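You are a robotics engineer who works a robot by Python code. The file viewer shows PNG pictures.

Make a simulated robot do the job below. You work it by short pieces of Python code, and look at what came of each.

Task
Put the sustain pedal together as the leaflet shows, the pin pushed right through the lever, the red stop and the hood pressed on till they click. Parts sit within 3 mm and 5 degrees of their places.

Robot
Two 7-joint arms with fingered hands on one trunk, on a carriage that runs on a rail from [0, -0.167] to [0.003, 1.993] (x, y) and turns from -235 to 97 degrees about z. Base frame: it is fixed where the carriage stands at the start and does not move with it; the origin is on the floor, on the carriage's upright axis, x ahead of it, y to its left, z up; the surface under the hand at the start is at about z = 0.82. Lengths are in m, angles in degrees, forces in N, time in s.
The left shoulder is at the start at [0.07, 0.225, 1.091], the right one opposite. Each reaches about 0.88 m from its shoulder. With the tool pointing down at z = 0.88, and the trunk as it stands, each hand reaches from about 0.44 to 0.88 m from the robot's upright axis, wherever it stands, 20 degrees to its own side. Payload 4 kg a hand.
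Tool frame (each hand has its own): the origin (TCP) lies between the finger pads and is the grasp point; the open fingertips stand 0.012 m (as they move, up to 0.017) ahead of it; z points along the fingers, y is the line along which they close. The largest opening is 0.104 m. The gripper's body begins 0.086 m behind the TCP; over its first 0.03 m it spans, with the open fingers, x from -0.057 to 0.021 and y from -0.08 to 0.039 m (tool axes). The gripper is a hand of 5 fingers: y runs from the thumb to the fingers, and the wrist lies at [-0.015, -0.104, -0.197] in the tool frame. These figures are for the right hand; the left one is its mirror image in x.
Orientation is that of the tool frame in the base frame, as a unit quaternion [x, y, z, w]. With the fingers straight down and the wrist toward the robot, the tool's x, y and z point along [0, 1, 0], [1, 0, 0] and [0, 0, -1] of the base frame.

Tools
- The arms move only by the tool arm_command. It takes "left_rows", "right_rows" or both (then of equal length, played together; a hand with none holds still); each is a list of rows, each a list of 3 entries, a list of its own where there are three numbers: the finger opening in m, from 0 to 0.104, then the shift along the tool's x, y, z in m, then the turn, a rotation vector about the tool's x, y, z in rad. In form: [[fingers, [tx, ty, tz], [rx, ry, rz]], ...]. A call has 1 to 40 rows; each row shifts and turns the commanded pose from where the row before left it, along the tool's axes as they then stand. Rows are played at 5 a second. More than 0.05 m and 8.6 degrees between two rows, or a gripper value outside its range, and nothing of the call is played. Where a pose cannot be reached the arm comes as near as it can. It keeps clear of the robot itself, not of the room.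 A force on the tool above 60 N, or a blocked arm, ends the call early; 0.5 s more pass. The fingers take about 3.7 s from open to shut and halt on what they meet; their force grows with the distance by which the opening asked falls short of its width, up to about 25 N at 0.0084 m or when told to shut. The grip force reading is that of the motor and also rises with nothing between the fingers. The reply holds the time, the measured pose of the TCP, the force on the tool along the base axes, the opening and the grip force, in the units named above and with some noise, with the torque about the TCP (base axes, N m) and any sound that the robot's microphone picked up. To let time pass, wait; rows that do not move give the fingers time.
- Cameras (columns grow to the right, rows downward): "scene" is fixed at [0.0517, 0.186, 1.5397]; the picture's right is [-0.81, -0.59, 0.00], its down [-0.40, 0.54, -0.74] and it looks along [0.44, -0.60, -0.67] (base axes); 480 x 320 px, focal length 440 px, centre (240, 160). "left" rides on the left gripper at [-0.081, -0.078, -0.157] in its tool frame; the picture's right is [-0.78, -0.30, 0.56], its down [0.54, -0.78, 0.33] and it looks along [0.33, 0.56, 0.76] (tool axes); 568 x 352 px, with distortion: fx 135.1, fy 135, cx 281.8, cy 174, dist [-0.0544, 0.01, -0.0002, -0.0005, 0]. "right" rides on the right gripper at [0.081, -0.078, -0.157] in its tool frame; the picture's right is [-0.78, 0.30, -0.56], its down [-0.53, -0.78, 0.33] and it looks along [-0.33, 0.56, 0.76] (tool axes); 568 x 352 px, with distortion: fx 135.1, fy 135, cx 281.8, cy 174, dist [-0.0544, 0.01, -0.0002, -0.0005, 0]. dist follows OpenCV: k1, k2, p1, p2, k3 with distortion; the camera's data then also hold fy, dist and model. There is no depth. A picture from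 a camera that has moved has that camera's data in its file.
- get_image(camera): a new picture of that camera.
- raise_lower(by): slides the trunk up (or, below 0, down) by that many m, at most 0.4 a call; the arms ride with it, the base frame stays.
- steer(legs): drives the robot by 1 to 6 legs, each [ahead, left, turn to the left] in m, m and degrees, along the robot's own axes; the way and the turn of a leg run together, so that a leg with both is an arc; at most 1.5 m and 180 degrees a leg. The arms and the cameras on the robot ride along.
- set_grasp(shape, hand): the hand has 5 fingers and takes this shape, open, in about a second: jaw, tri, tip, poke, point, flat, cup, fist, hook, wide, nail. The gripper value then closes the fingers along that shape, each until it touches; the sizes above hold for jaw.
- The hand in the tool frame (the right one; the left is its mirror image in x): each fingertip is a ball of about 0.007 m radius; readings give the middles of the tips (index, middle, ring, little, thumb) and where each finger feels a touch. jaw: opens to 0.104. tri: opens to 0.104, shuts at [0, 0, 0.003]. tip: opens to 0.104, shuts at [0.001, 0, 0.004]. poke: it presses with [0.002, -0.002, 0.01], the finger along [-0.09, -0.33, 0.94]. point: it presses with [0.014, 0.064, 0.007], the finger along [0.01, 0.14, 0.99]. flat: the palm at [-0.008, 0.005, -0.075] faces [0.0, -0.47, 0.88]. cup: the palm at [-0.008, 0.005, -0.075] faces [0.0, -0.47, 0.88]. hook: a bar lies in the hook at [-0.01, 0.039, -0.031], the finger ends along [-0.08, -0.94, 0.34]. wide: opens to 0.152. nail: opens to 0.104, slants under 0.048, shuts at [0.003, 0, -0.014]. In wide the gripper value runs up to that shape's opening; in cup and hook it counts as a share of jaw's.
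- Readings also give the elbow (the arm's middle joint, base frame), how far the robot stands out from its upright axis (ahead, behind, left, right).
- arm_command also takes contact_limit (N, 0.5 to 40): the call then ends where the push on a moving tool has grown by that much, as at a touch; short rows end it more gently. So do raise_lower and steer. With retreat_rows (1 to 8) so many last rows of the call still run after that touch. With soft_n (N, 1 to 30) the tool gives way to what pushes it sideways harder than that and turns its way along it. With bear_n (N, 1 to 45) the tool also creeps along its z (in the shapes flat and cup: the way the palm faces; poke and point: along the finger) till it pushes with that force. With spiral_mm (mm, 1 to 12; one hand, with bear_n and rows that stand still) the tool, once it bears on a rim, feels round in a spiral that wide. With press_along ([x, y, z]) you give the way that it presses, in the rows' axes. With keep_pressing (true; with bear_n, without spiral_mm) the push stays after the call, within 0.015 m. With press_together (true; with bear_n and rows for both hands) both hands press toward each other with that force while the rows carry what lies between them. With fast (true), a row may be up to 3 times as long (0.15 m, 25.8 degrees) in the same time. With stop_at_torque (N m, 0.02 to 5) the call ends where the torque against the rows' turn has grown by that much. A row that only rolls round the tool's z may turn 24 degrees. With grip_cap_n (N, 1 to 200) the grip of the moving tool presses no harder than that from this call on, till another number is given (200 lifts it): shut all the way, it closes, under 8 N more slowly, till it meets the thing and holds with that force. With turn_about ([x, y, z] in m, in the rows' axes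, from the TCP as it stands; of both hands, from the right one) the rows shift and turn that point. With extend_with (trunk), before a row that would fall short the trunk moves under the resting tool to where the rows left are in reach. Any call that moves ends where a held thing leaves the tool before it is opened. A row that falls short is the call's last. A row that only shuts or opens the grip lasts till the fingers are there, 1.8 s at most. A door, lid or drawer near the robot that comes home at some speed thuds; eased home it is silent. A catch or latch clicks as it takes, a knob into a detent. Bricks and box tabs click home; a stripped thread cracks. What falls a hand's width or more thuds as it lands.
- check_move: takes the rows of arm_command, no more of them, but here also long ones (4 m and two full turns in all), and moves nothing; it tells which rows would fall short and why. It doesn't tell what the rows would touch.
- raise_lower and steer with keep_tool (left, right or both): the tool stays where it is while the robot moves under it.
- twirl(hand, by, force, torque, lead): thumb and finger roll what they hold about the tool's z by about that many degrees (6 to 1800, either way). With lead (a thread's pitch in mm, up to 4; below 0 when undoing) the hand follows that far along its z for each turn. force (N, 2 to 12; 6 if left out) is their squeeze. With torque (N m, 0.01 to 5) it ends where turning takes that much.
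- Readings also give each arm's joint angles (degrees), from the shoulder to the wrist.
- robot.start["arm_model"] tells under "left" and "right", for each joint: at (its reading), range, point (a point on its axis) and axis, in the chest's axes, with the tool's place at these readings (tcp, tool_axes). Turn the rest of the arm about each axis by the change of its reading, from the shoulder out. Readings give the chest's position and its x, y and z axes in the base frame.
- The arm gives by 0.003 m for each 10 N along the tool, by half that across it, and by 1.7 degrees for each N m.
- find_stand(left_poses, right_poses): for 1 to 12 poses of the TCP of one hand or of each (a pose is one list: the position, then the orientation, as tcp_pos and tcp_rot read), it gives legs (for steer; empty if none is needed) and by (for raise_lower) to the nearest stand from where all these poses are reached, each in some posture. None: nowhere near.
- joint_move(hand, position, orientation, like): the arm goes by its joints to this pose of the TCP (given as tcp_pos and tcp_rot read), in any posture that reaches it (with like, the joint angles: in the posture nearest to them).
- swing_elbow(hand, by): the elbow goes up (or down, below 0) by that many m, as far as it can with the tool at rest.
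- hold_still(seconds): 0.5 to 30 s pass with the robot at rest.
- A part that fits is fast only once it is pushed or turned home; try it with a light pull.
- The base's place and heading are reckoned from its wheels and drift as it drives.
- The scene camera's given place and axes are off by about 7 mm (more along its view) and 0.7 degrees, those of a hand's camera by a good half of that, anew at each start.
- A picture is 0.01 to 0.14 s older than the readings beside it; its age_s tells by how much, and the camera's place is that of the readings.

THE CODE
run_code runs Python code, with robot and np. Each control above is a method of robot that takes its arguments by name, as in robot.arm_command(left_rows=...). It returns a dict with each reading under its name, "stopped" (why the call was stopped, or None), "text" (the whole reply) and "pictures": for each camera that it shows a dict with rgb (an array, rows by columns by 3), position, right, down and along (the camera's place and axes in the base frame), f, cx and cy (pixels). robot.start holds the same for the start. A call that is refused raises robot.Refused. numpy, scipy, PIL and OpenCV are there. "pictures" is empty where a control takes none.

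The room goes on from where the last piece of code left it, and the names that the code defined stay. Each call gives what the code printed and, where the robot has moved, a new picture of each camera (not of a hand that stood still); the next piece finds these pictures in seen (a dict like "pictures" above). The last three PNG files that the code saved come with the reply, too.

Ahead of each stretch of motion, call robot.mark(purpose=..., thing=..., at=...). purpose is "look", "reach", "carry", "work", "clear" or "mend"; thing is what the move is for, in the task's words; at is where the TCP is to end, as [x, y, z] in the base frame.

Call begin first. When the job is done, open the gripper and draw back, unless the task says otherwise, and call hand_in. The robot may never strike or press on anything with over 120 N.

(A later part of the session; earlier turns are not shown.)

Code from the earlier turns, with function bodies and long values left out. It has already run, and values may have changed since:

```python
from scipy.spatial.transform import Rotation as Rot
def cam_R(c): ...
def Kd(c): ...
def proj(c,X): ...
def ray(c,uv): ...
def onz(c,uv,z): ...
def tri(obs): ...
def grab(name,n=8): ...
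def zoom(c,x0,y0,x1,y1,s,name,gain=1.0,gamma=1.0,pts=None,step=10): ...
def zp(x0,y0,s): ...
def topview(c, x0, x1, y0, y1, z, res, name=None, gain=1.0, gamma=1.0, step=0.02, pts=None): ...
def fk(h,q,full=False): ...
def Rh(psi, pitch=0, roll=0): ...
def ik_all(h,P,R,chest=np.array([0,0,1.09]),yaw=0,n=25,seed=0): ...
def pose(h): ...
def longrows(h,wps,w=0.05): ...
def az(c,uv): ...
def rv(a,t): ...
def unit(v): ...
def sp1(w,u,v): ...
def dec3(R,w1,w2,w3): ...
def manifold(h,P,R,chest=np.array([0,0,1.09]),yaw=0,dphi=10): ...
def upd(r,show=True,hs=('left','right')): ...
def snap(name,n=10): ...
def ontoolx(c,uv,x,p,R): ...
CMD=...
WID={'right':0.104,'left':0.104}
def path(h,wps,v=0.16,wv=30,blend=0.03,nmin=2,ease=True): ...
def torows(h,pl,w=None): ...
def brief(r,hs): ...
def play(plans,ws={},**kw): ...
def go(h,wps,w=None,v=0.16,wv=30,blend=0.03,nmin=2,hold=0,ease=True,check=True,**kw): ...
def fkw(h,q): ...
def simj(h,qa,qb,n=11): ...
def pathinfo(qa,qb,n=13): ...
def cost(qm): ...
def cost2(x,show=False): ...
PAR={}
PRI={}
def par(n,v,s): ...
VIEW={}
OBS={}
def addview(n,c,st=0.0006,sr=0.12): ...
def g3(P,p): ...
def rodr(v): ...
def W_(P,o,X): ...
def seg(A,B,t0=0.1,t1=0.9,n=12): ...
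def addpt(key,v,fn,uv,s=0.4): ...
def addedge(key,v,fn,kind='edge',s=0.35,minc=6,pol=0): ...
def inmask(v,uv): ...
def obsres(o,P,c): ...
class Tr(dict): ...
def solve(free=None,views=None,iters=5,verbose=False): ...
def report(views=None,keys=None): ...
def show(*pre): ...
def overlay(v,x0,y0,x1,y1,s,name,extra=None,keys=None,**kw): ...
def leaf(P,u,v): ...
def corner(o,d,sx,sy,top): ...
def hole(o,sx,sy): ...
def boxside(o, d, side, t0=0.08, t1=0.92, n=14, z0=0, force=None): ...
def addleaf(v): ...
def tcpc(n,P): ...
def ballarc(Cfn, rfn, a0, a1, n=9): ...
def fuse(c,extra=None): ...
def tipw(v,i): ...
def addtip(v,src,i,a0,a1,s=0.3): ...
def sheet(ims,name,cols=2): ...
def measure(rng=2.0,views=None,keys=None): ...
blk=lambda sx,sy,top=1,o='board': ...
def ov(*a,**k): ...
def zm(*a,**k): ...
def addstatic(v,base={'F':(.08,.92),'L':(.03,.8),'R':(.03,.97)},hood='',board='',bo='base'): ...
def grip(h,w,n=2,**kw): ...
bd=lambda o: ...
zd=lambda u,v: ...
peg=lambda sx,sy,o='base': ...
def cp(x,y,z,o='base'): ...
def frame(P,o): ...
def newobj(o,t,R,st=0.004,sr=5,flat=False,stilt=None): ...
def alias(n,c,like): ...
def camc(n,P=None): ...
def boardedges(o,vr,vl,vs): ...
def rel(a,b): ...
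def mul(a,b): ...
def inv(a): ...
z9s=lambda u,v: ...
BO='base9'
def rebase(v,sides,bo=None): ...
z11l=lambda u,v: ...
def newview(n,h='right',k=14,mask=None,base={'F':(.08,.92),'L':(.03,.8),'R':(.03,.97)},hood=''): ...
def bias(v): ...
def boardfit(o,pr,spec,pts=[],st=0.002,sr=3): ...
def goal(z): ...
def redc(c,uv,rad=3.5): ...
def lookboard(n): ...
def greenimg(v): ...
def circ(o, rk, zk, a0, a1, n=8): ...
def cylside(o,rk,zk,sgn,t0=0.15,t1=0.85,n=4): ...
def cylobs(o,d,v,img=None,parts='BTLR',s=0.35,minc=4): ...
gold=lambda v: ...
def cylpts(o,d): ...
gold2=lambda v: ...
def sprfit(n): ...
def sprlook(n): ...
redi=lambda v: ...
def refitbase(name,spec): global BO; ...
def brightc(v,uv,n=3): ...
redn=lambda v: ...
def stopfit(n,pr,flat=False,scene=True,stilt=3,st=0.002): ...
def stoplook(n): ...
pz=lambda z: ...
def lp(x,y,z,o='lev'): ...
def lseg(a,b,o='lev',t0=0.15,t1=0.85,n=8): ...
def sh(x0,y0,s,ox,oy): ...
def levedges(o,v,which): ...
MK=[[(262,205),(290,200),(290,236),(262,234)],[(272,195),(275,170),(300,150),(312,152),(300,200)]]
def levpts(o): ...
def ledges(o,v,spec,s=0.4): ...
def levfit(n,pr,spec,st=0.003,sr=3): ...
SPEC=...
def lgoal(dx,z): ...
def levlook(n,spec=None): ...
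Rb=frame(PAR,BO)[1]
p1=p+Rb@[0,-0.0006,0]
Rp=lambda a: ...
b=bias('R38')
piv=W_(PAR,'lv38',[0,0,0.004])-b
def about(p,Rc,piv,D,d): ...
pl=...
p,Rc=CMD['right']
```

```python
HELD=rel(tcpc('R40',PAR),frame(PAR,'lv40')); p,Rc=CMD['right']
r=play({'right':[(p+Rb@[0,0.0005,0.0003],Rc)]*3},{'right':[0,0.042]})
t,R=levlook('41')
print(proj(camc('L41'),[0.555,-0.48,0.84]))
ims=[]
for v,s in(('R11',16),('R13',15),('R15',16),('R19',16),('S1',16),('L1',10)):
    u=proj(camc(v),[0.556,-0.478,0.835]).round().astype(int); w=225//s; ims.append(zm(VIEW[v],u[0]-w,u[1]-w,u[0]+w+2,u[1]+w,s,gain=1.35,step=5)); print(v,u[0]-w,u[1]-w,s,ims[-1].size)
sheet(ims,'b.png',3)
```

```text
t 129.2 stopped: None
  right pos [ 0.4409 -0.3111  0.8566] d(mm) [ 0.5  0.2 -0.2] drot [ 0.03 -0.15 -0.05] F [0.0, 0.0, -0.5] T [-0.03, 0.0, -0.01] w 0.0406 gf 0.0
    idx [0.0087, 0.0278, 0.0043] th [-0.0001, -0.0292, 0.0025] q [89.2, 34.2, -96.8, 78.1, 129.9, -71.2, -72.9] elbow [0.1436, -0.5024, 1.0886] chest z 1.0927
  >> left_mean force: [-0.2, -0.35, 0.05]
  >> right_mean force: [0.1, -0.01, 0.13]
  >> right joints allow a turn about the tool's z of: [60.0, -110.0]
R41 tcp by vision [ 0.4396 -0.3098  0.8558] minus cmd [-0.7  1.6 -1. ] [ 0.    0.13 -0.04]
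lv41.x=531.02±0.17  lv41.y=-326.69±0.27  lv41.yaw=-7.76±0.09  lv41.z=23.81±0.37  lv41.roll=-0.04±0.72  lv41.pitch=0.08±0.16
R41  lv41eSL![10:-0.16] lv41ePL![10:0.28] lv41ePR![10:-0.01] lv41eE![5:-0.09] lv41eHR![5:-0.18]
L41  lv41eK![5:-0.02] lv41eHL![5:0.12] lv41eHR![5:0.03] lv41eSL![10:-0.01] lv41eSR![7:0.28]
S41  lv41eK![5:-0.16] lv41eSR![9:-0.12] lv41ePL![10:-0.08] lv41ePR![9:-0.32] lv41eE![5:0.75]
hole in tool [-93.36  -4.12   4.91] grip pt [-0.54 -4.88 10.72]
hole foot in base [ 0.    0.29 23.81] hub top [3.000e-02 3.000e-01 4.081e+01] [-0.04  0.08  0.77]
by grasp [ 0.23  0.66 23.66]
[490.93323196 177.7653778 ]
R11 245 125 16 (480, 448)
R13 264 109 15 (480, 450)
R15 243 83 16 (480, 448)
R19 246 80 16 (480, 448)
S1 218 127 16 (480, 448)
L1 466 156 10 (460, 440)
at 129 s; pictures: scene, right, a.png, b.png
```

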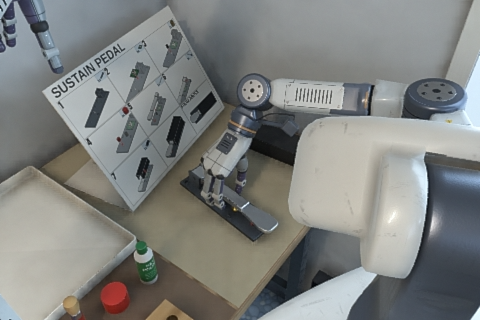

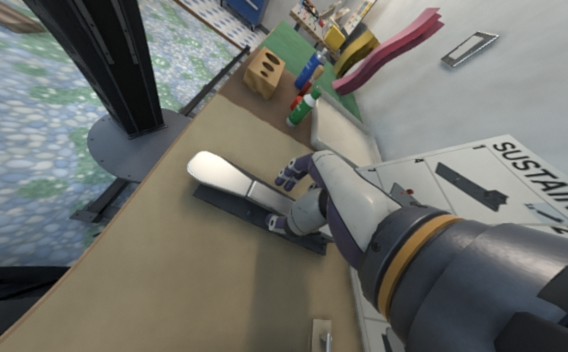

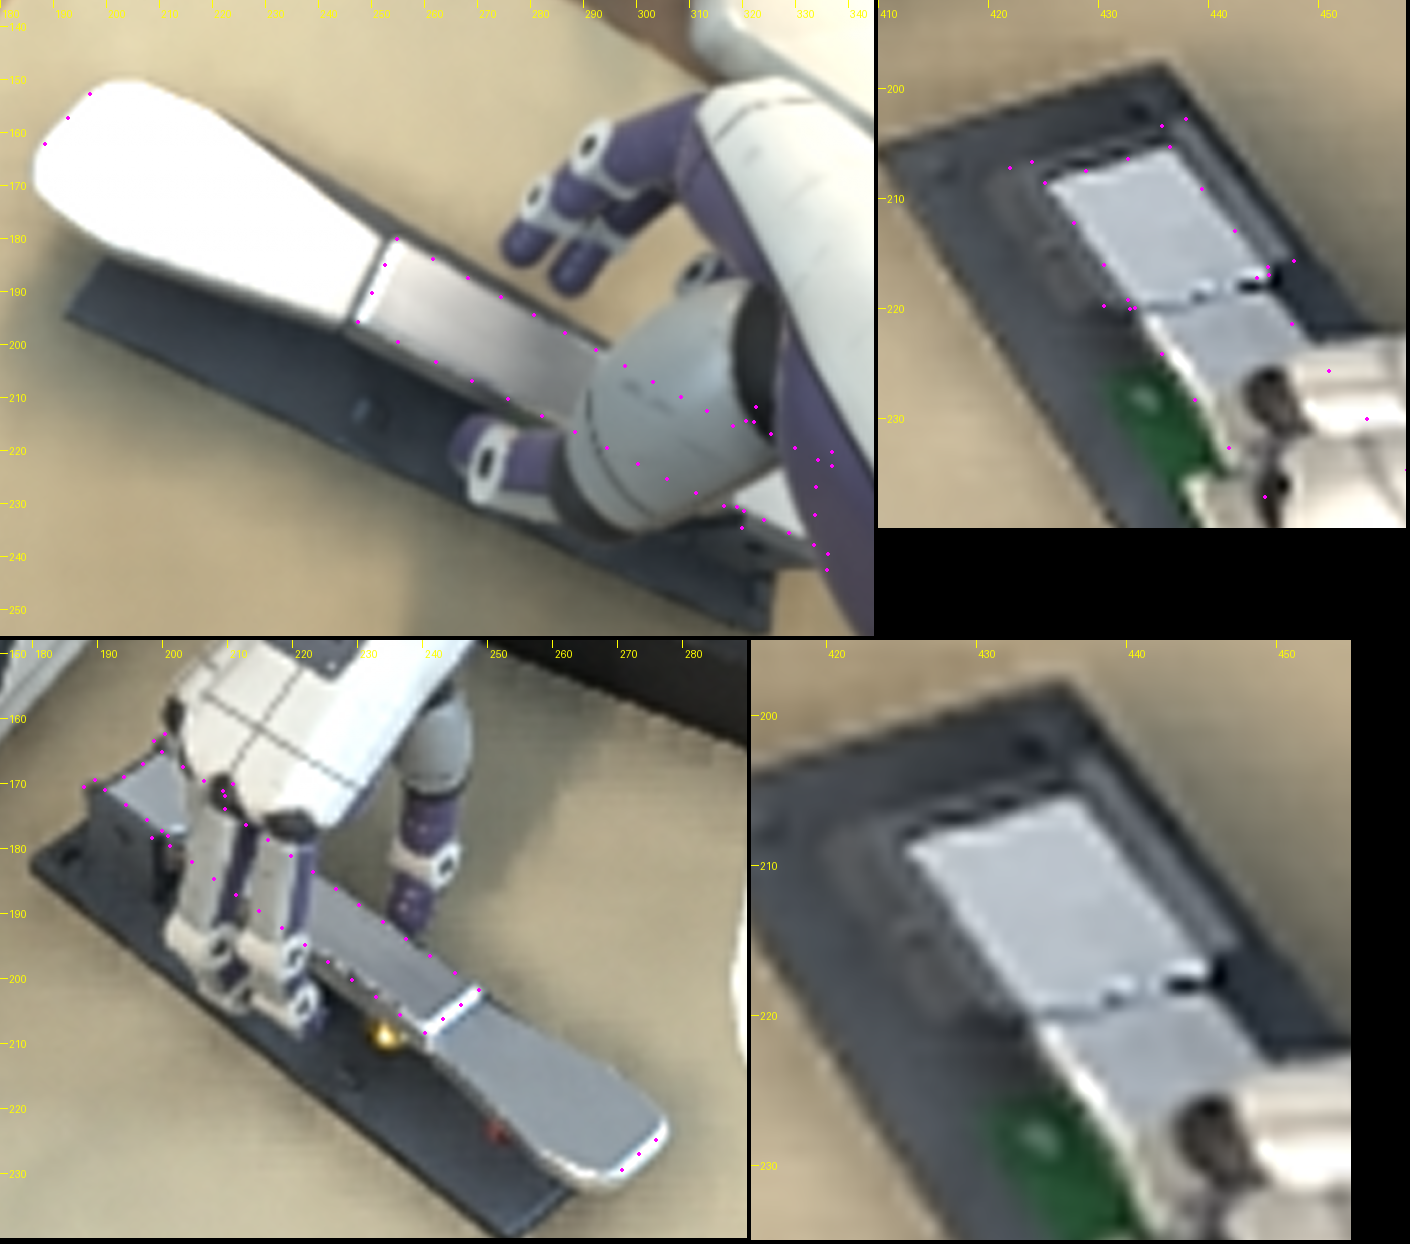

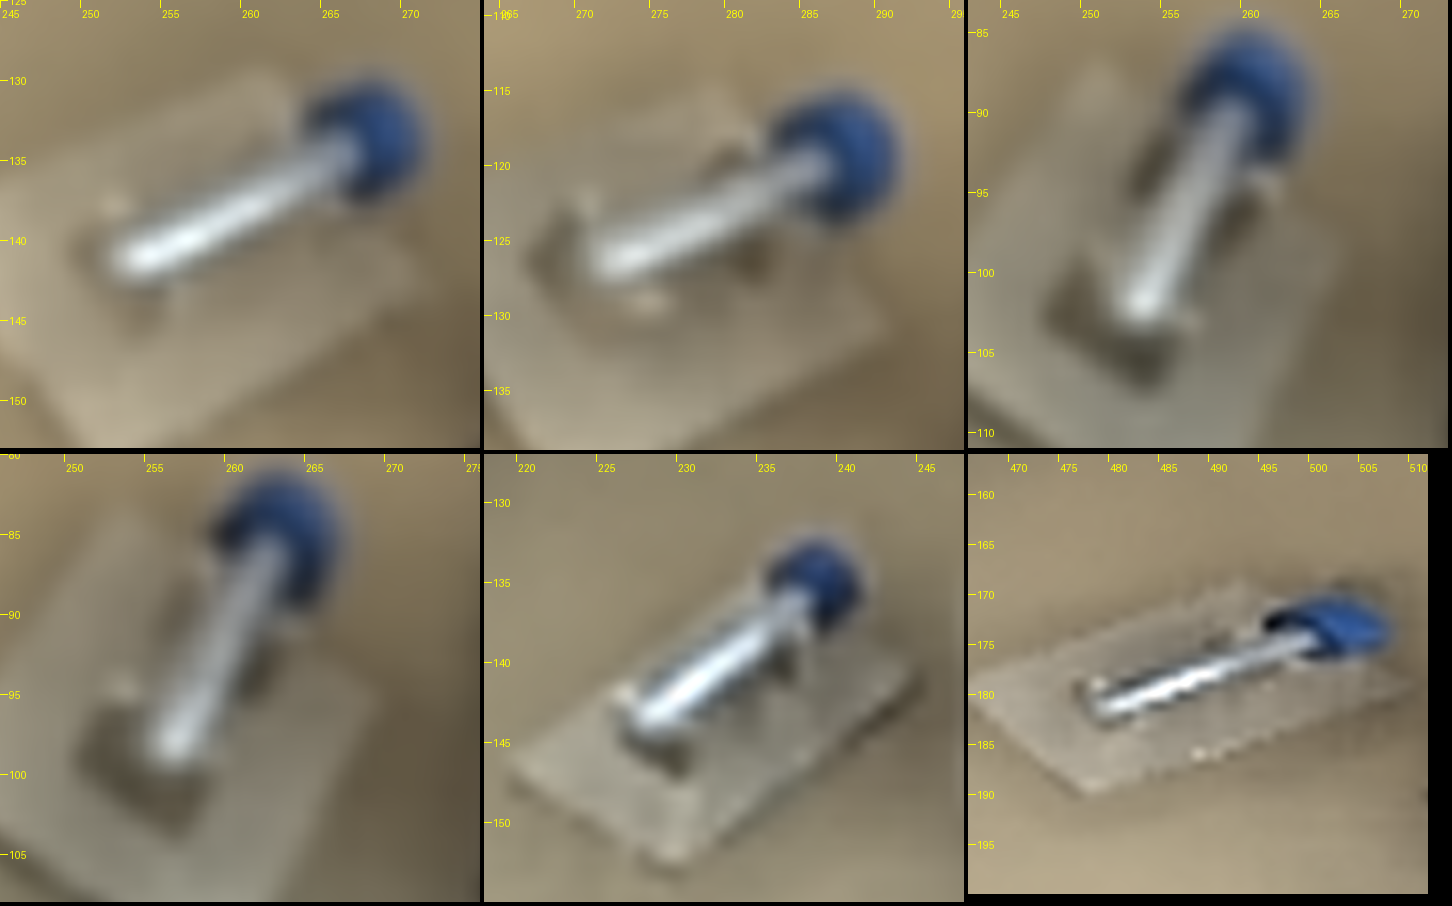

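```python
p,Rc=CMD['right']; HELD=rel(tcpc('R41',PAR),frame(PAR,'lv41'))
r=play({'right':[(p+Rb@[0,y,0],Rc) for y in(0.0025,0.0042,0.0051)]},contact_limit=3)
newview('R42',base={'F':(.06,.45),'R':(.03,.97)},mask=MK,k=10); alias('S42',snap('scene',3),'S1'); alias('L42',snap('left',12),'L1')
levfit('42',frame(PAR,'lv41'),SPEC,st=0.001,sr=1.5); t,R=rel(frame(PAR,BO),frame(PAR,'lv42')); print('hole foot in base',((t-[PAR['C.hx'],0,0])*1000).round(2),np.degrees(Rot.from_matrix(R).as_rotvec()).round(2))
# pin frame: origin where the head meets the shaft, +y toward the tip
for n,v,s in[('N.L',0.038,.005),('N.r',0.0025,.0005),('N.hr',0.007,.002),('N.hl',0.008,.003)]: par(n,v,s)
newobj('pin',np.array([0.557,-0.495,0.842]),np.eye(3),st=0.01,sr=5); PRI['pin.pitch']=(0,0.001); PRI['pin.roll']=(0,0.5)
def axside(o,rk,y0,y1,sgn,n=6):
    def fn(P,c):
        t,R=frame(P,o); cl=R.T@(c['position']-t); r=P[rk]; a=np.arctan2(cl[2],cl[0])+sgn*np.arccos(r/np.hypot(cl[0],cl[2]))
        return seg([r*np.cos(a),y0(P),r*np.sin(a)],[r*np.cos(a),y1(P),r*np.sin(a)],0,1,n)@R.T+t
    return fn
def axarc(o,rk,y,a0,a1,n=7):
    def fn(P,c):
        t,R=frame(P,o); cl=R.T@(c['position']-t); r=P[rk]; a=np.arctan2(cl[2],cl[0])+np.radians(np.linspace(a0,a1,n))
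        return np.c_[r*np.cos(a),np.full(n,y(P)),r*np.sin(a)]@R.T+t
    return fn
blue=lambda v:VIEW[v]['rgb'][...,2]-VIEW[v]['rgb'][...,0]
c11=sh(245,125,16,0,0);c13=sh(264,109,15,484,0);c15=sh(243,83,16,968,0);c19=sh(246,80,16,0,454);cS=sh(218,127,16,484,454);cL=sh(466,156,10,968,454)
for v,tip,root in[('R11',c11(122,268),c11(345,150)),('R13',c13(606,266),c13(820,165)),('R15',c15(1139,312),c15(1235,118)),('R19',c19(170,752),c19(268,555)),('S1',cS(641,722),cS(800,600)),('L1',cL(1100,711),cL(1305,637))]:
    addpt('pintip',v,lambda P,c:W_(P,'pin',[0,P['N.L'],0]),tip,0.5 if v!='L1' else 0.8); addpt('pinroot',v,lambda P,c:W_(P,'pin',[0,0,0]),root,0.5 if v!='L1' else 0.8)
solve(free=['pin.','N.L'],iters=4)
def headobs(o,v,parts='ABE',img=None):
    for k,fn in dict(A=axside(o,'N.hr',lambda P:-0.0012,lambda P:-P['N.hl']+0.0015,1,3),B=axside(o,'N.hr',lambda P:-0.0012,lambda P:-P['N.hl']+0.0015,-1,3),E=axarc(o,'N.hr',lambda P:-P['N.hl'],-65,65)).items():
        if k in parts:
            addedge(o+'h'+k+'!',v,fn,s=0.3,minc=4)
            if img: OBS[(v,o+'h'+k+'!')]['img']=img(v)
for v in('R11','R12','R13','R15','R19','S1','L1'):
    headobs('pin',v); addedge('pinax!',v,lambda P,c:W_(P,'pin',seg([0,0.008,0],[0,0.033,0],0,1,6)),'bright',s=0.35,minc=2); OBS[(v,'pinax!')]['img']=blue(v)
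for g in(2,1.3): measure(g,keys=['pin']); solve(free=['pin.','N.'],iters=3)
show('pin.','N.'); report(['R11','R13','R15','R19','S1','L1'],['pin'])
def pinpts(o):
    a=np.linspace(0,2*np.pi,13)[:12]; ring=lambda r,y,k=1:np.c_[r*np.cos(a),np.full(12,y),r*np.sin(a)][::k]
    return W_(PAR,o,np.vstack([ring(PAR['N.hr'],0),ring(PAR['N.hr'],-PAR['N.hl']),ring(PAR['N.r'],PAR['N.L'],2),ring(PAR['N.r'],PAR['N.L']/2,2)]))
ims=[]
for v,s in(('R11',16),('R13',15),('R15',16),('R36',9),('S1',16),('L1',10)):
    u=proj(camc(v),[0.556,-0.478,0.835]).round().astype(int); w=225//s; ims.append(ov(v,u[0]-w,u[1]-w,u[0]+w+2,u[1]+w,s,gain=1.35,step=5,keys=['zz'],extra=pinpts('pin')))
sheet(ims,'b.png',3)
```

```text
t 130.1 stopped: None
  right pos [ 0.4422 -0.3048  0.8561] d(mm) [ 1.1  1.5 -0.7] drot [ 0.03 -0.15 -0.05] F [-0.3, -0.8, -0.2] T [-0.01, 0.02, 0.01] w 0.0413 gf 0.0
    idx [0.0087, 0.0278, 0.0043] th [-0.0001, -0.0292, 0.0025] q [90.4, 33.8, -98.5, 78.5, 131.1, -70.2, -72.9] elbow [0.1446, -0.496, 1.0895] chest z 1.0926
  >> right_touch: [-, -, -, -, [-0.0002, -0.0216, 0.0037]]
  >> right joints allow a turn about the tool's z of: [60.0, -110.0]
R42 tcp by vision [ 0.4403 -0.3052  0.856 ] minus cmd [-0.8  1.1 -0.7] [-0.04  0.07 -0.07]
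lv42.x=531.13±0.16  lv42.y=-326.74±0.27  lv42.yaw=-7.79±0.09  lv42.z=23.97±0.38  lv42.roll=-0.27±0.73  lv42.pitch=0.08±0.16
R42  lv42eSL![10:-0.16] lv42ePL![10:0.20] lv42ePR![10:-0.00] lv42eE![5:-0.03] lv42eHR![5:-0.22]
L42  lv42eK![5:-0.11] lv42eHL![5:0.10] lv42eHR![5:0.05] lv42eSL![7:0.08] lv42eSR![6:0.30]
S42  lv42eK![5:-0.24] lv42eSR![9:-0.18] lv42ePL![10:0.12] lv42ePR![8:-0.39] lv42eE![5:0.68]
hole in tool [-93.48  -8.7    4.91] grip pt [-0.66 -9.44 10.59]
hole foot in base [ 0.12  0.26 23.97] [-0.27  0.08  0.74]
pin.x=555.83±0.08  pin.y=-500.14±0.65  pin.yaw=-1.33±0.27  pin.z=14.26±0.25  pin.roll=0.61±0.45  pin.pitch=0.00±0.00
N.L=39.28±0.84  N.r=2.50±0.50  N.hr=6.45±0.09  N.hl=6.43±0.62
R11  pintip(0.5,0.3) pinroot(0.2,0.2) pinhA![3:0.10] pinhB![3:0.15] pinhE![7:0.03] pinax![6:-0.11]
R13  pintip(-0.0,0.6) pinroot(-0.2,0.3) pinhA![3:-0.04] pinhB![3:0.18] pinhE![7:0.10] pinax![6:-0.12]
R15  pintip(0.1,0.1) pinroot(0.2,0.1) pinhA![3:0.12] pinhB![3:-0.03] pinhE![7:-0.11] pinax![5:0.25]
R19  pintip(0.3,0.1) pinroot(0.1,0.5) pinhA![3:0.26] pinhB![3:0.06] pinhE![7:-0.20] pinax![6:0.23]
S1  pintip(0.2,0.2) pinroot(0.1,-0.1) pinhA![3:-0.02] pinhB![3:0.12] pinhE![7:0.05] pinax![6:-0.11]
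L1  pintip(0.1,-0.2) pinroot(0.3,-0.4) pinhA![3:-0.76] pinhB![3:0.03] pinhE![7:0.07] pinax![6:0.12]
at 130 s; pictures: scene, right, b.png
```

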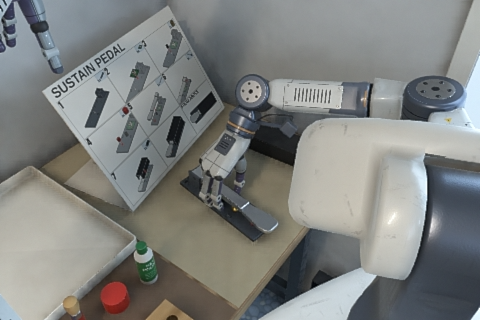

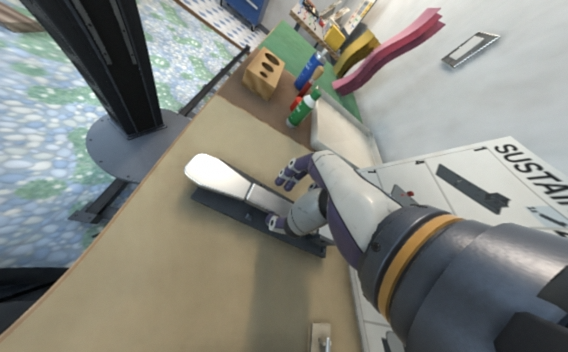

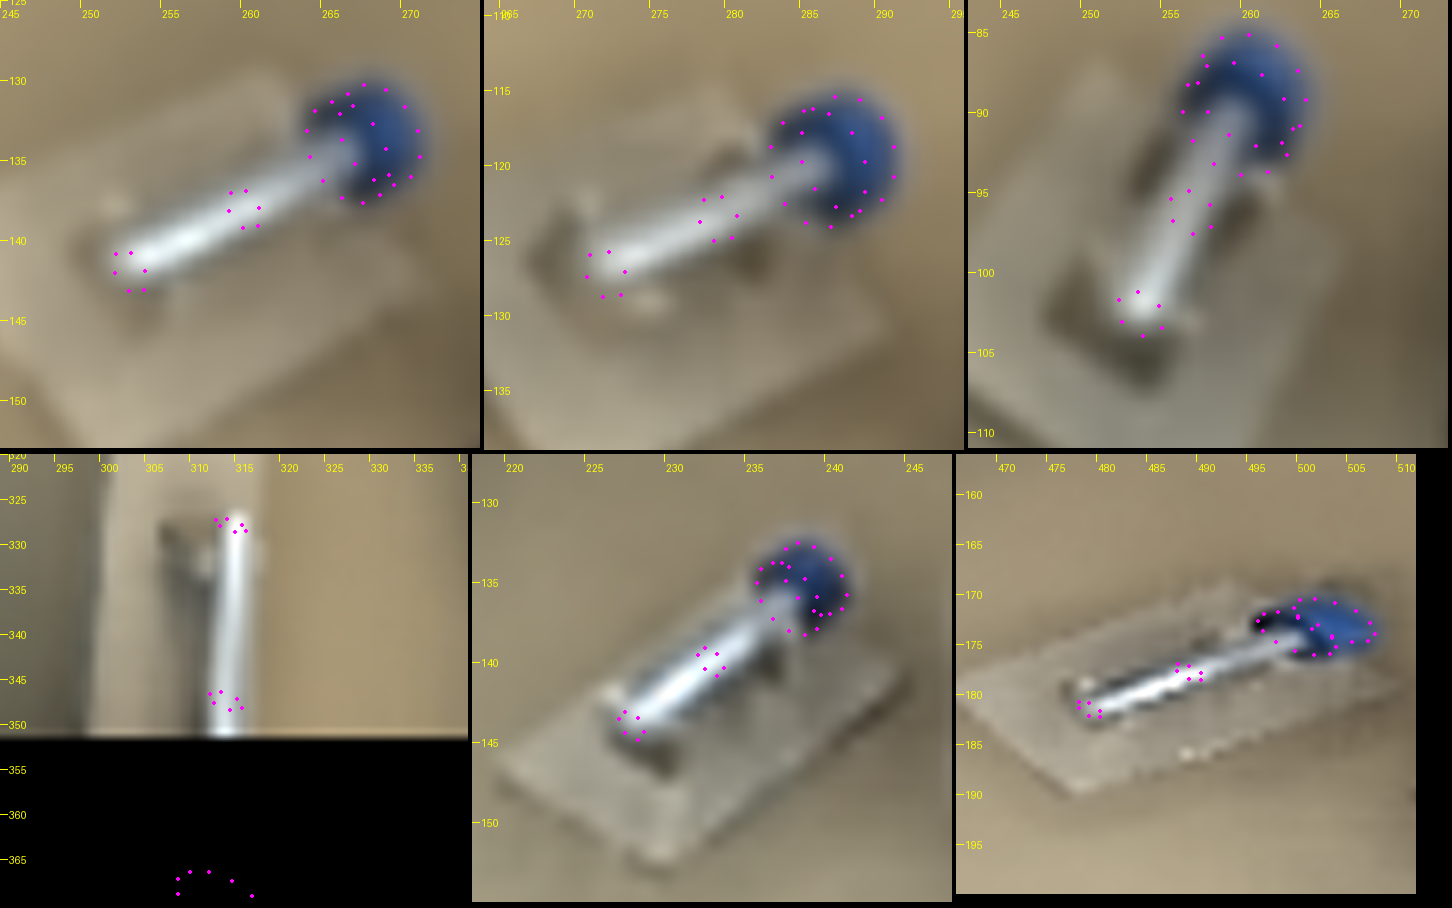

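```python
p,Rc=CMD['right']
r=play({'right':[(p+Rb@[0,y,0],Rc) for y in(0.0006,0.0011)]},contact_limit=3)
newview('R43',base={'F':(.06,.45),'R':(.03,.97)},mask=MK,k=10); alias('S43',snap('scene',3),'S1'); alias('L43',snap('left',12),'L1')
levfit('43',frame(PAR,'lv42'),SPEC,st=0.001,sr=1.5); t,R=rel(frame(PAR,BO),frame(PAR,'lv43')); w=np.degrees(Rot.from_matrix(R).as_rotvec()); print('hole foot in base',((t-[PAR['C.hx'],0,0])*1000).round(2),w.round(2))
HD=W_(PAR,'pin',[0,-0.0033,0]); RG=Rh(PAR['pin.yaw']-1.5,-3)
if abs(w[2])<0.4:
    p,Rc=CMD['right']; robot.mark(purpose='reach',thing='pin',at=(HD+[0,0,0.0035]).round(4).tolist())
    r=go('right',[(p+Rb@[0,-0.006,0.001],Rc),(p+Rb@[0,-0.007,0.035],Rc),(0.5*(p+HD)+[0,0,0.06],Rh(45)),(HD+[0,0,0.058],RG)],v=0.09,wv=32,blend=0.006)
    if r:
        r=upd(robot.set_grasp(shape='tip',hand='right'),False); WID['right']=0.104
        newview('R44',base={'F':(.08,.2),'R':(.03,.97)},k=14,hood='L'); alias('S44',snap('scene',3),'S1'); alias('L44',snap('left',14),'L1')
        sheet([ov('R44',240,160,320,240,9,gain=1.4,keys=['zz'],extra=pinpts('pin')),zm(VIEW['R44'],120,110,220,200,7,gain=2.2)],'a.png')
```

```text
t 131.0 stopped: None
  right pos [ 0.4418 -0.3043  0.857 ] d(mm) [0.5 0.9 0.2] drot [ 0.03 -0.15 -0.05] F [0.0, 0.0, 0.0] T [0.02, -0.01, 0.02] w 0.0423 gf 0.0
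    idx [0.0087, 0.0278, 0.0043] th [0.0001, -0.0289, 0.0023] q [90.4, 33.7, -98.4, 78.6, 131.0, -70.2, -72.6] elbow [0.1446, -0.496, 1.0895] chest z 1.0926
  >> right joints allow a turn about the tool's z of: [60.0, -110.0]
R43 tcp by vision [ 0.4404 -0.3039  0.857 ] minus cmd [-0.9  1.3  0.3] [-0.    0.14 -0.06]
lv43.x=530.78±0.17  lv43.y=-326.84±0.27  lv43.yaw=-8.77±0.09  lv43.z=24.44±0.39  lv43.roll=-1.01±0.73  lv43.pitch=-0.17±0.17
R43  lv43eSL![10:-0.25] lv43ePL![10:0.14] lv43ePR![10:0.17] lv43eE![5:-0.20] lv43eHR![5:-0.16]
L43  lv43eK![5:0.07] lv43eHL![5:0.15] lv43eHR![5:-0.02] lv43eSL![8:-0.03] lv43eSR![6:0.36]
S43  lv43eK![4:-0.27] lv43eSR![9:-0.07] lv43ePL![10:-0.18] lv43ePR![10:-0.22] lv43eE![5:0.93]
hole in tool [-93.3  -10.21   5.26] grip pt [-0.51 -9.37 11.52]
hole foot in base [-0.21  0.1  24.44] [-1.01 -0.16 -0.24]
t 135.3 stopped: None
  right pos [ 0.557  -0.5024  0.8919] d(mm) [ 1.2  1.  -1.3] drot [ 0.   -0.16  0.07] F [-0.1, -0.3, 1.1] T [0.02, 0.01, -0.06] w 0.0421 gf 0.2
    idx [0.0087, 0.0278, 0.0043] th [-0.0005, -0.0288, 0.0038] q [103.9, 31.5, -118.2, 62.6, 109.2, -43.6, 2.4] elbow [0.1487, -0.4902, 1.157] chest z 1.0933
  >> right joints allow a turn about the tool's z of: [110.0, -40.0]
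R44 tcp by vision [ 0.5559 -0.5016  0.8915] minus cmd [ 0.1  1.8 -1.6] [ 0.09 -0.06  0.13]
at 136 s; pictures: scene, right, a.png
```

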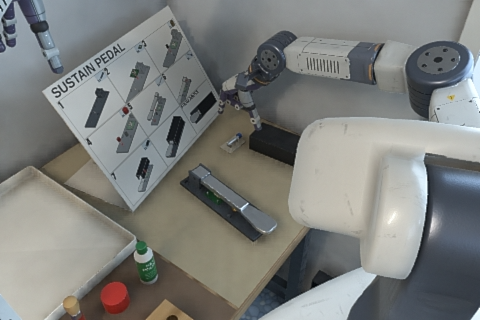

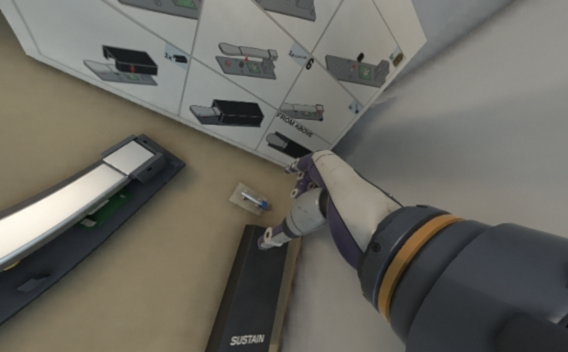

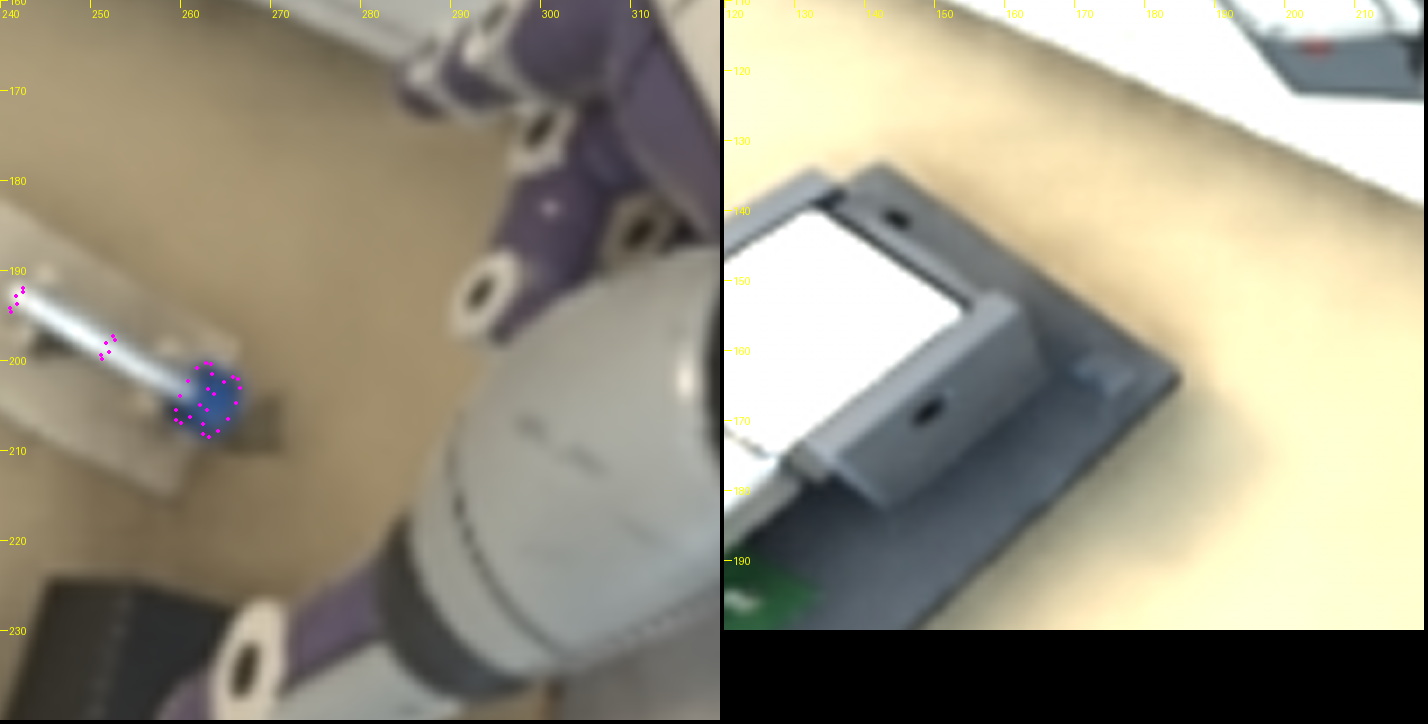

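```python
refitbase('base44',dict(S44={'F':(.6,.92),'L':(.03,.97)},L44={'K':(.08,.92),'L':(.03,.97),'R':(.03,.75)},R44={'K':(.08,.92),'R':(.35,.97)}))
def darkc(v,uv,n=4):
    Y=VIEW[v]['Y']; x0,y0=int(round(uv[0])),int(round(uv[1])); s=Y[y0-n:y0+n+1,x0-n:x0+n+1]; w=np.clip((np.median(s)+s.min())/2-s,0,None); YY,X=np.mgrid[y0-n:y0+n+1,x0-n:x0+n+1]; return np.array([(w*X).sum(),(w*YY).sum()])/w.sum()
fn=cp('hx','-yo','hz',BO); u=proj(camc('R44'),fn(PAR,0)); m=darkc('R44',u,3); print('hole',u,m); addpt('Chole','R44',fn,m,0.2)
FULL={'R':dict(K=0,HL=0,HR=0,SL=(.05,.7)),'L':dict(K=0,HL=0,HR=0,SL=0,SR=0,PL=0,PR=0,E=0),'S':dict(K=0,SR=0,PL=0,PR=0)}
levfit('44',frame(PAR,'lv43'),FULL,st=0.001,sr=1); t,R=rel(frame(PAR,BO),frame(PAR,'lv44')); w=np.degrees(Rot.from_matrix(R).as_rotvec()); print('hole foot in base',((t-[PAR['C.hx'],0,0])*1000).round(2),w.round(2))
headobs('pin','R44'); measure(1.3,views=['R44'],keys=['pin']); solve(free=['pin.','N.'],iters=3); show('pin.','N.')
HD=W_(PAR,'pin',[0,-0.0033,0]); b=bias('R44'); tg=HD-RG@[0.001,0,0.0035]; p,Rc=CMD['right']
pl=[(p+[0,0,-0.0008*i],Rc) for i in range(1,11)]; pl+=[(pl[-1][0]+(tg-b+[0,0,0.021]-pl[-1][0])*s,RG) for s in(0.08,0.2,0.38,0.58,0.78,0.93,1)]
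r=play({'right':pl},{'right':0.022})
newview('R45',base={'K':(.08,.92),'R':(.35,.97)},k=14,hood='L'); alias('S45',snap('scene',3),'S1')
u=proj(camc('R45'),fn(PAR,0)); m=darkc('R45',u,3); print('hole',u,m)
sheet([ov('R45',240,160,320,240,9,gain=1.4,keys=['zz'],extra=pinpts('pin')),ov('S45',205,95,275,160,10,gain=1.5,keys=['zz']),zm(VIEW['R45'],int(u[0])-30,int(u[1])-25,int(u[0])+30,int(u[1])+25,10,gain=2.2,pts=[u])],'a.png')
```

```text
base33.x=452.87±0.08  base33.y=-315.26±0.07  base33.yaw=-8.53±0.05
base44.x=452.94±0.16  base44.y=-315.48±0.13  base44.yaw=-8.45±0.10
hole [149.98769786 168.52810362] [149.09798568 168.81548123]
lv44.x=530.71±0.15  lv44.y=-326.94±0.19  lv44.yaw=-8.66±0.09  lv44.z=24.40±0.28  lv44.roll=-1.39±0.55  lv44.pitch=-0.43±0.17
R44  lv44eK![5:0.10] lv44eHL![5:0.09] lv44eHR![5:-0.15] lv44eSL![7:-0.05]
L44  lv44eK![5:0.07] lv44eHL![5:0.13] lv44eHR![5:-0.04] lv44eSL![10:0.17] lv44eSR![10:0.31] lv44ePL![10:-0.18] lv44ePR![10:0.36] lv44eE![5:-0.06]
S44  lv44eK![5:-0.27] lv44eSR![10:-0.14] lv44ePL![10:-0.05] lv44ePR![9:-0.38]
hole in tool [173.25 -30.93  48.08] grip pt [ 182.91 -123.26   53.53]
hole foot in base [-0.37  0.09 24.4 ] [-1.39 -0.43 -0.21]
pin.x=555.81±0.08  pin.y=-500.14±0.64  pin.yaw=-1.39±0.27  pin.z=14.24±0.23  pin.roll=0.62±0.45  pin.pitch=0.00±0.00
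N.L=39.28±0.84  N.r=2.50±0.50  N.hr=6.49±0.08  N.hl=6.37±0.61
t 141.6 stopped: None
  right pos [ 0.5562 -0.5046  0.8607] d(mm) [ 0.5  1.6 -0.6] drot [ 0.01 -0.16  0.15] F [0.5, 0.1, 0.4] T [-0.03, 0.02, 0.01] w 0.0219 gf 0.1
    idx [0.001, 0.0176, 0.0045] th [-0.0001, -0.0172, 0.0031] q [101.4, 31.3, -119.5, 62.1, 109.3, -40.2, 1.9] elbow [0.1519, -0.4892, 1.1437] chest z 1.0928
  >> right joints allow a turn about the tool's z of: [100.0, -40.0]
R45 tcp by vision [ 0.5556 -0.5041  0.86  ] minus cmd [-0.2  2.1 -1.3] [ 0.14 -0.14  0.21]
hole [139.94621034 156.66117429] [139.01590931 156.92895682]
at 142 s; pictures: scene, right, a.png
```

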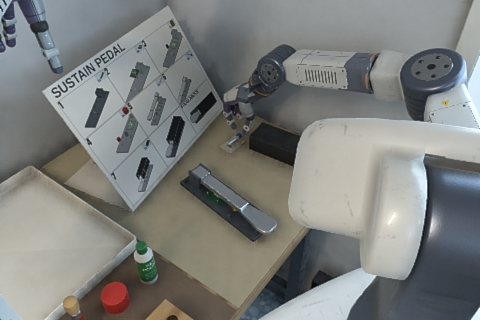

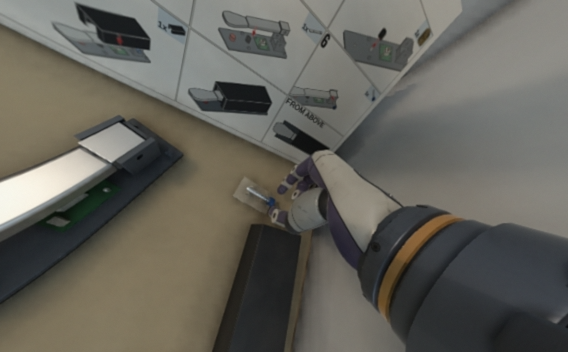

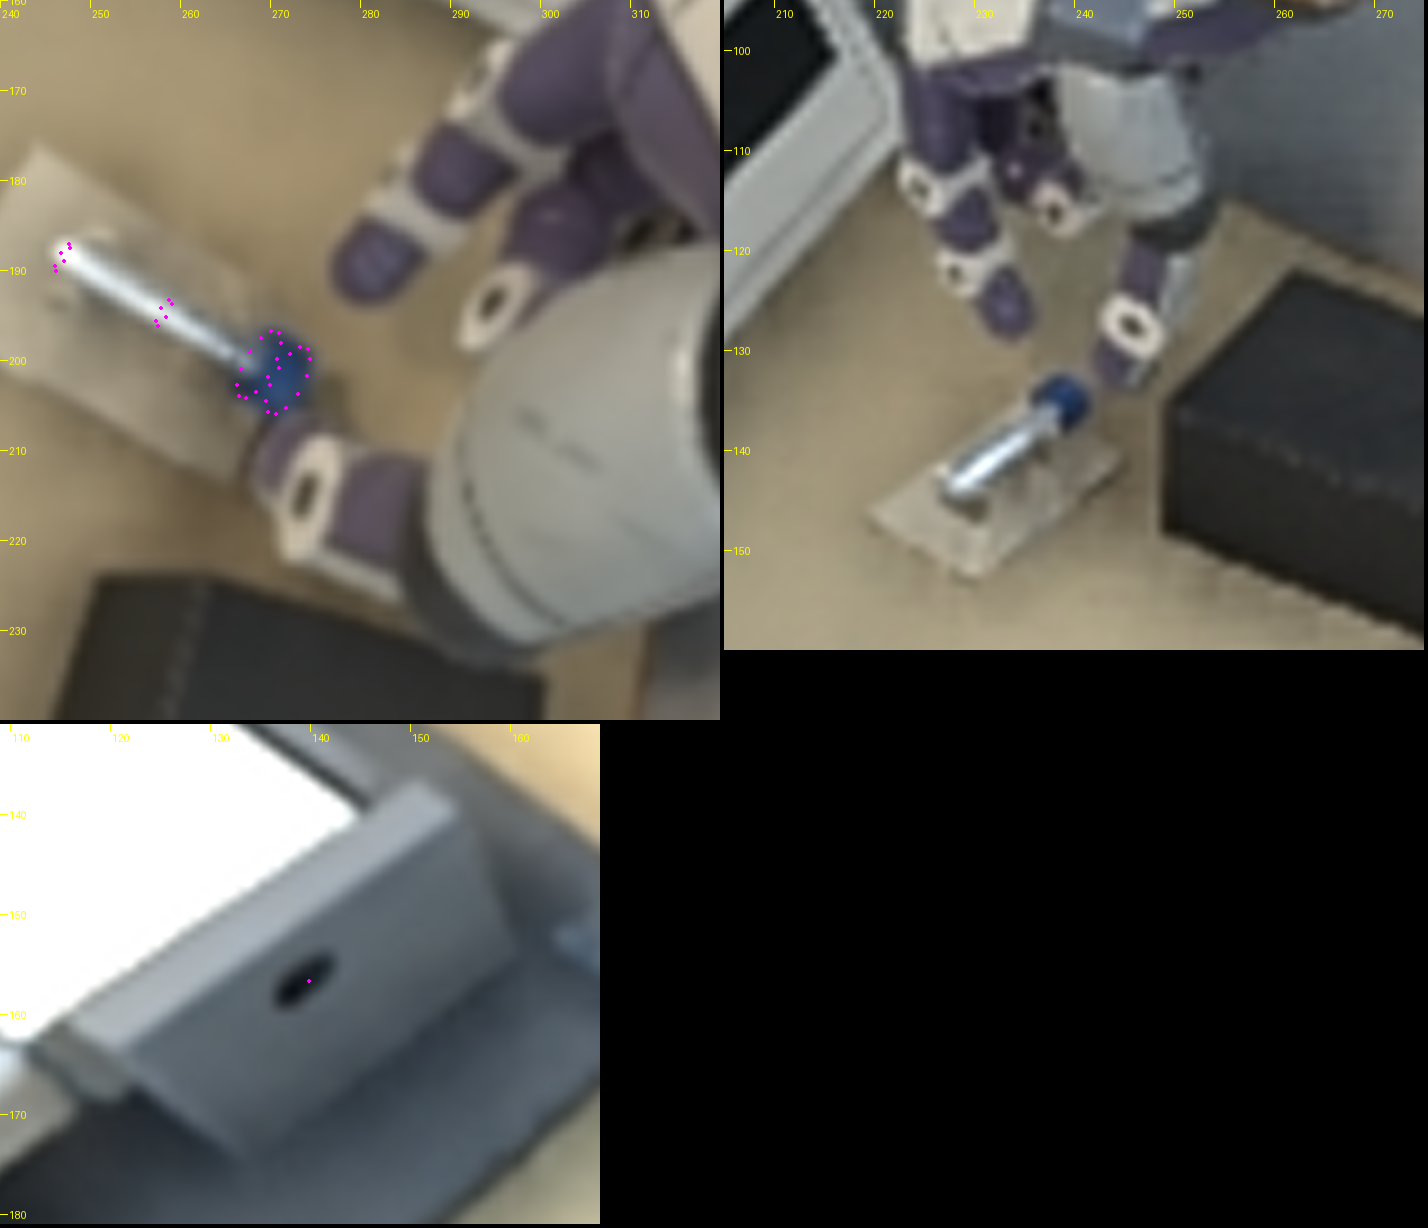

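```python
headobs('pin','R45','AE'); 
for v in('R44','R45'):
    addedge('pinhI!',v,axarc('pin','N.hr',lambda P:0,115,150,3),s=0.4,minc=4); addedge('pinhJ!',v,axarc('pin','N.hr',lambda P:0,210,245,3),s=0.4,minc=4)
measure(1.3,views=['R44','R45'],keys=['pin']); solve(free=['pin.','N.'],iters=3); show('pin.','N.'); report(['R44','R45'],['pin'])
HD=W_(PAR,'pin',[0,-PAR['N.hl']/2,0]); b=bias('R45'); tg=HD-RG@[0.0008,0.0002,0.0035]; print(tg,b)
r=go('right',[(tg-b+[0,0,0.012],RG),(tg-b,RG)],v=0.02,blend=0.003,contact_limit=2.2)
newview('R46',base={'K':(.08,.5),'R':(.35,.97)},k=14,hood='L'); p,R=tcpc('R46',PAR); print('head in tool',R.T@(HD-p)*1000)
u=proj(camc('R46'),fn(PAR,0)); m=darkc('R46',u,3); print('hole',u,m)
sheet([ov('R46',240,160,320,240,9,gain=1.4,keys=['zz'],extra=pinpts('pin')),zm(VIEW['R46'],int(u[0])-30,int(u[1])-25,int(u[0])+30,int(u[1])+25,11,gain=2.2,pts=[u]+[proj(camc('R46'),cp(x,'-yo',z,BO)(PAR,0)) for x in('x0','x1') for z in('h','B.top')])],'a.png')
```

```text
pin.x=555.81±0.07  pin.y=-499.62±0.31  pin.yaw=-1.41±0.26  pin.z=14.17±0.21  pin.roll=0.70±0.45  pin.pitch=0.00±0.00
N.L=38.73±0.68  N.r=2.50±0.50  N.hr=6.49±0.08  N.hl=7.06±0.33
R44  pinhA![3:-0.19] pinhB![3:0.02] pinhE![3:-0.07] pinhJ![3:-0.18]
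R45  pinhA![3:-0.03] pinhE![5:0.11] pinhI![2:0.60] pinhJ![2:0.08]
[ 0.55567073 -0.50394267  0.83857347] [-0.0001775   0.00212735 -0.00132178]
t 143.5 stopped: None
  right pos [ 0.556  -0.5037  0.8393] d(mm) [ 0.2  2.4 -0.6] drot [ 0.01 -0.16  0.15] F [0.1, 0.0, 1.1] T [-0.01, -0.01, 0.01] w 0.0219 gf 0.1
    idx [0.001, 0.0176, 0.0045] th [-0.0001, -0.0172, 0.0031] q [98.9, 30.9, -119.1, 61.1, 108.4, -38.6, 1.6] elbow [0.1534, -0.4895, 1.1301] chest z 1.0928
  >> right joints allow a turn about the tool's z of: [100.0, -40.0]
R46 tcp by vision [ 0.5563 -0.5042  0.8384] minus cmd [ 0.4  1.9 -1.5] [ 0.1  -0.15  0.19]
head in tool [ 1.00536922 -0.4188438   3.31360007]
hole [131.54762661 147.3437047 ] [129.82163328 148.06647609]
at 144 s; pictures: scene, right, a.png
```

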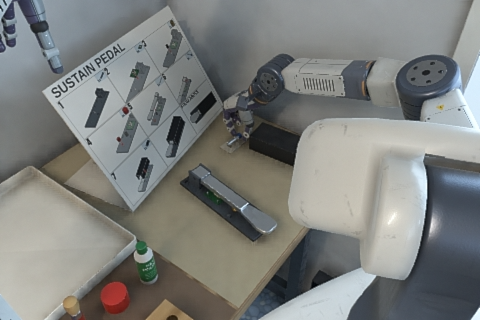

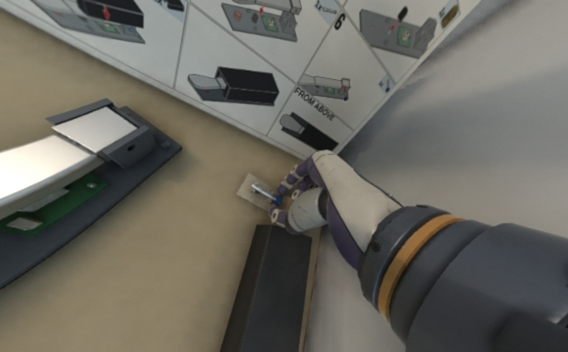

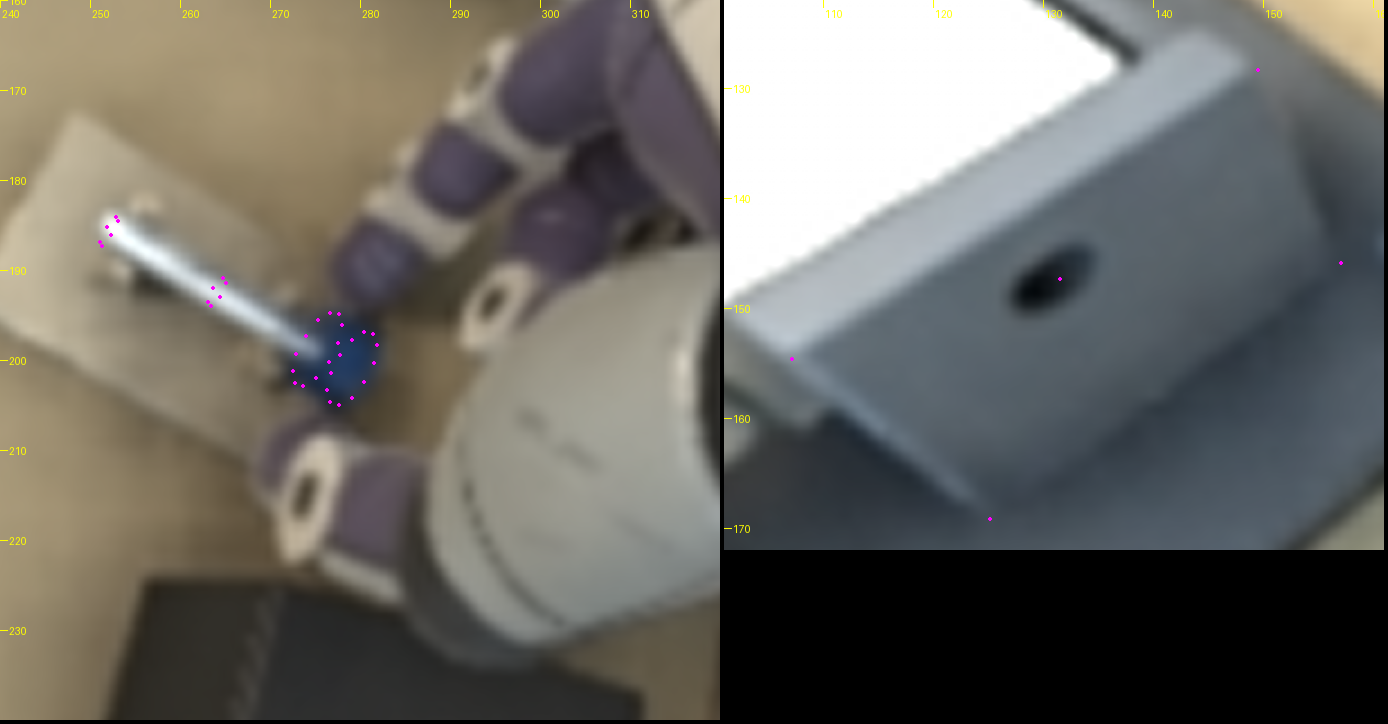

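```python
r=grip('right',0.0,2,grip_cap_n=8)
HOLE=cp('hx','-yo','hz',BO)(PAR,0); Rb=frame(PAR,BO)[1]
robot.mark(purpose='carry',thing='pin',at=(HOLE+Rb@[0,-0.05,0.0035]).round(4).tolist())
def pinfit(n,pr,views,st=0.001,sr=3):
    o='pn'+n; newobj(o,*pr,st=st,sr=sr); PRI[o+'.pitch']=(PAR[o+'.pitch'],0.001)
    for v in views:
        vv=v+n
        addedge(o+'ax!',vv,lambda P,c:W_(P,o,seg([0,0.008,0],[0,0.035,0],0,1,8)),'bright',s=0.25,minc=1.5); OBS[(vv,o+'ax!')]['img']=blue(vv)
    for g in(3,2,1.3): measure(g,keys=[o]); solve(free=[o+'.'],iters=3)
    show(o+'.'); report([v+n for v in views],[o]); h=rel(tcpc('R'+n,PAR),frame(PAR,o)); print('root in tool',(h[0]*1000).round(2),'tip',((h[0]+h[1]@[0,PAR['N.L'],0])*1000).round(2)); return h
p,Rc=CMD['right']
r=play({'right':[(p+[0,0,z],Rc) for z in(0.002,0.006,0.010)]})
newview('R47',base={'K':(.08,.5),'R':(.35,.97)},k=14,hood='L'); alias('S47',snap('scene',4),'S1'); alias('L47',snap('left',14),'L1')
H0=rel(tcpc('R46',PAR),frame(PAR,'pin')); newobj('pn47',*mul(tcpc('R47',PAR),H0)); ex=pinpts('pn47')
sheet([ov('R47',240,170,300,225,12,gain=1.4,keys=['zz'],extra=ex),ov('S47',212,112,262,157,13,gain=1.5,keys=['zz'],extra=ex),ov('L47',465,155,525,195,12,gain=1.5,keys=['zz'],extra=ex)],'a.png')
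```

```text
t 145.3 stopped: None
  right pos [ 0.5562 -0.5037  0.8395] d(mm) [ 0.4  2.4 -0.4] drot [ 0.01 -0.16  0.15] F [0.2, -1.1, 0.3] T [0.01, 0.0, 0.0] w 0.0093 gf 7.7
    idx [0.0017, 0.0094, 0.0046] th [-0.0002, -0.014, 0.0035] q [98.9, 30.8, -119.1, 61.1, 108.4, -38.6, 1.7] elbow [0.1534, -0.4895, 1.1301] chest z 1.0928
  >> left_mean force: [-0.06, 0.24, -0.02]
  >> right_mean force: [0.35, 0.09, -0.17]
  >> right_touch: [[0.0007, 0.005, 0.0037], -, -, -, [0.0005, -0.0083, 0.0033]]
  >> right joints allow a turn about the tool's z of: [100.0, -40.0]
t 146.3 stopped: None
  right pos [ 0.5565 -0.5049  0.8489] d(mm) [ 0.7  1.2 -1. ] drot [ 0.01 -0.16  0.15] F [-0.4, 0.1, 0.4] T [0.03, -0.01, -0.01] w 0.0105 gf 8.1
    idx [0.0017, 0.0094, 0.0046] th [0.0003, -0.0139, 0.0015] q [99.8, 31.1, -118.7, 61.4, 108.3, -39.7, 1.9] elbow [0.1531, -0.4864, 1.1352] chest z 1.0928
  >> right_touch: [[0.0013, 0.0054, 0.0045], -, -, -, [0.0002, -0.0077, 0.0018]]
  >> right joints allow a turn about the tool's z of: [100.0, -40.0]
R47 tcp by vision [ 0.5566 -0.5044  0.8478] minus cmd [ 0.8  1.7 -2.1] [ 0.13 -0.13  0.18]
at 146 s; pictures: scene, right, a.png
```

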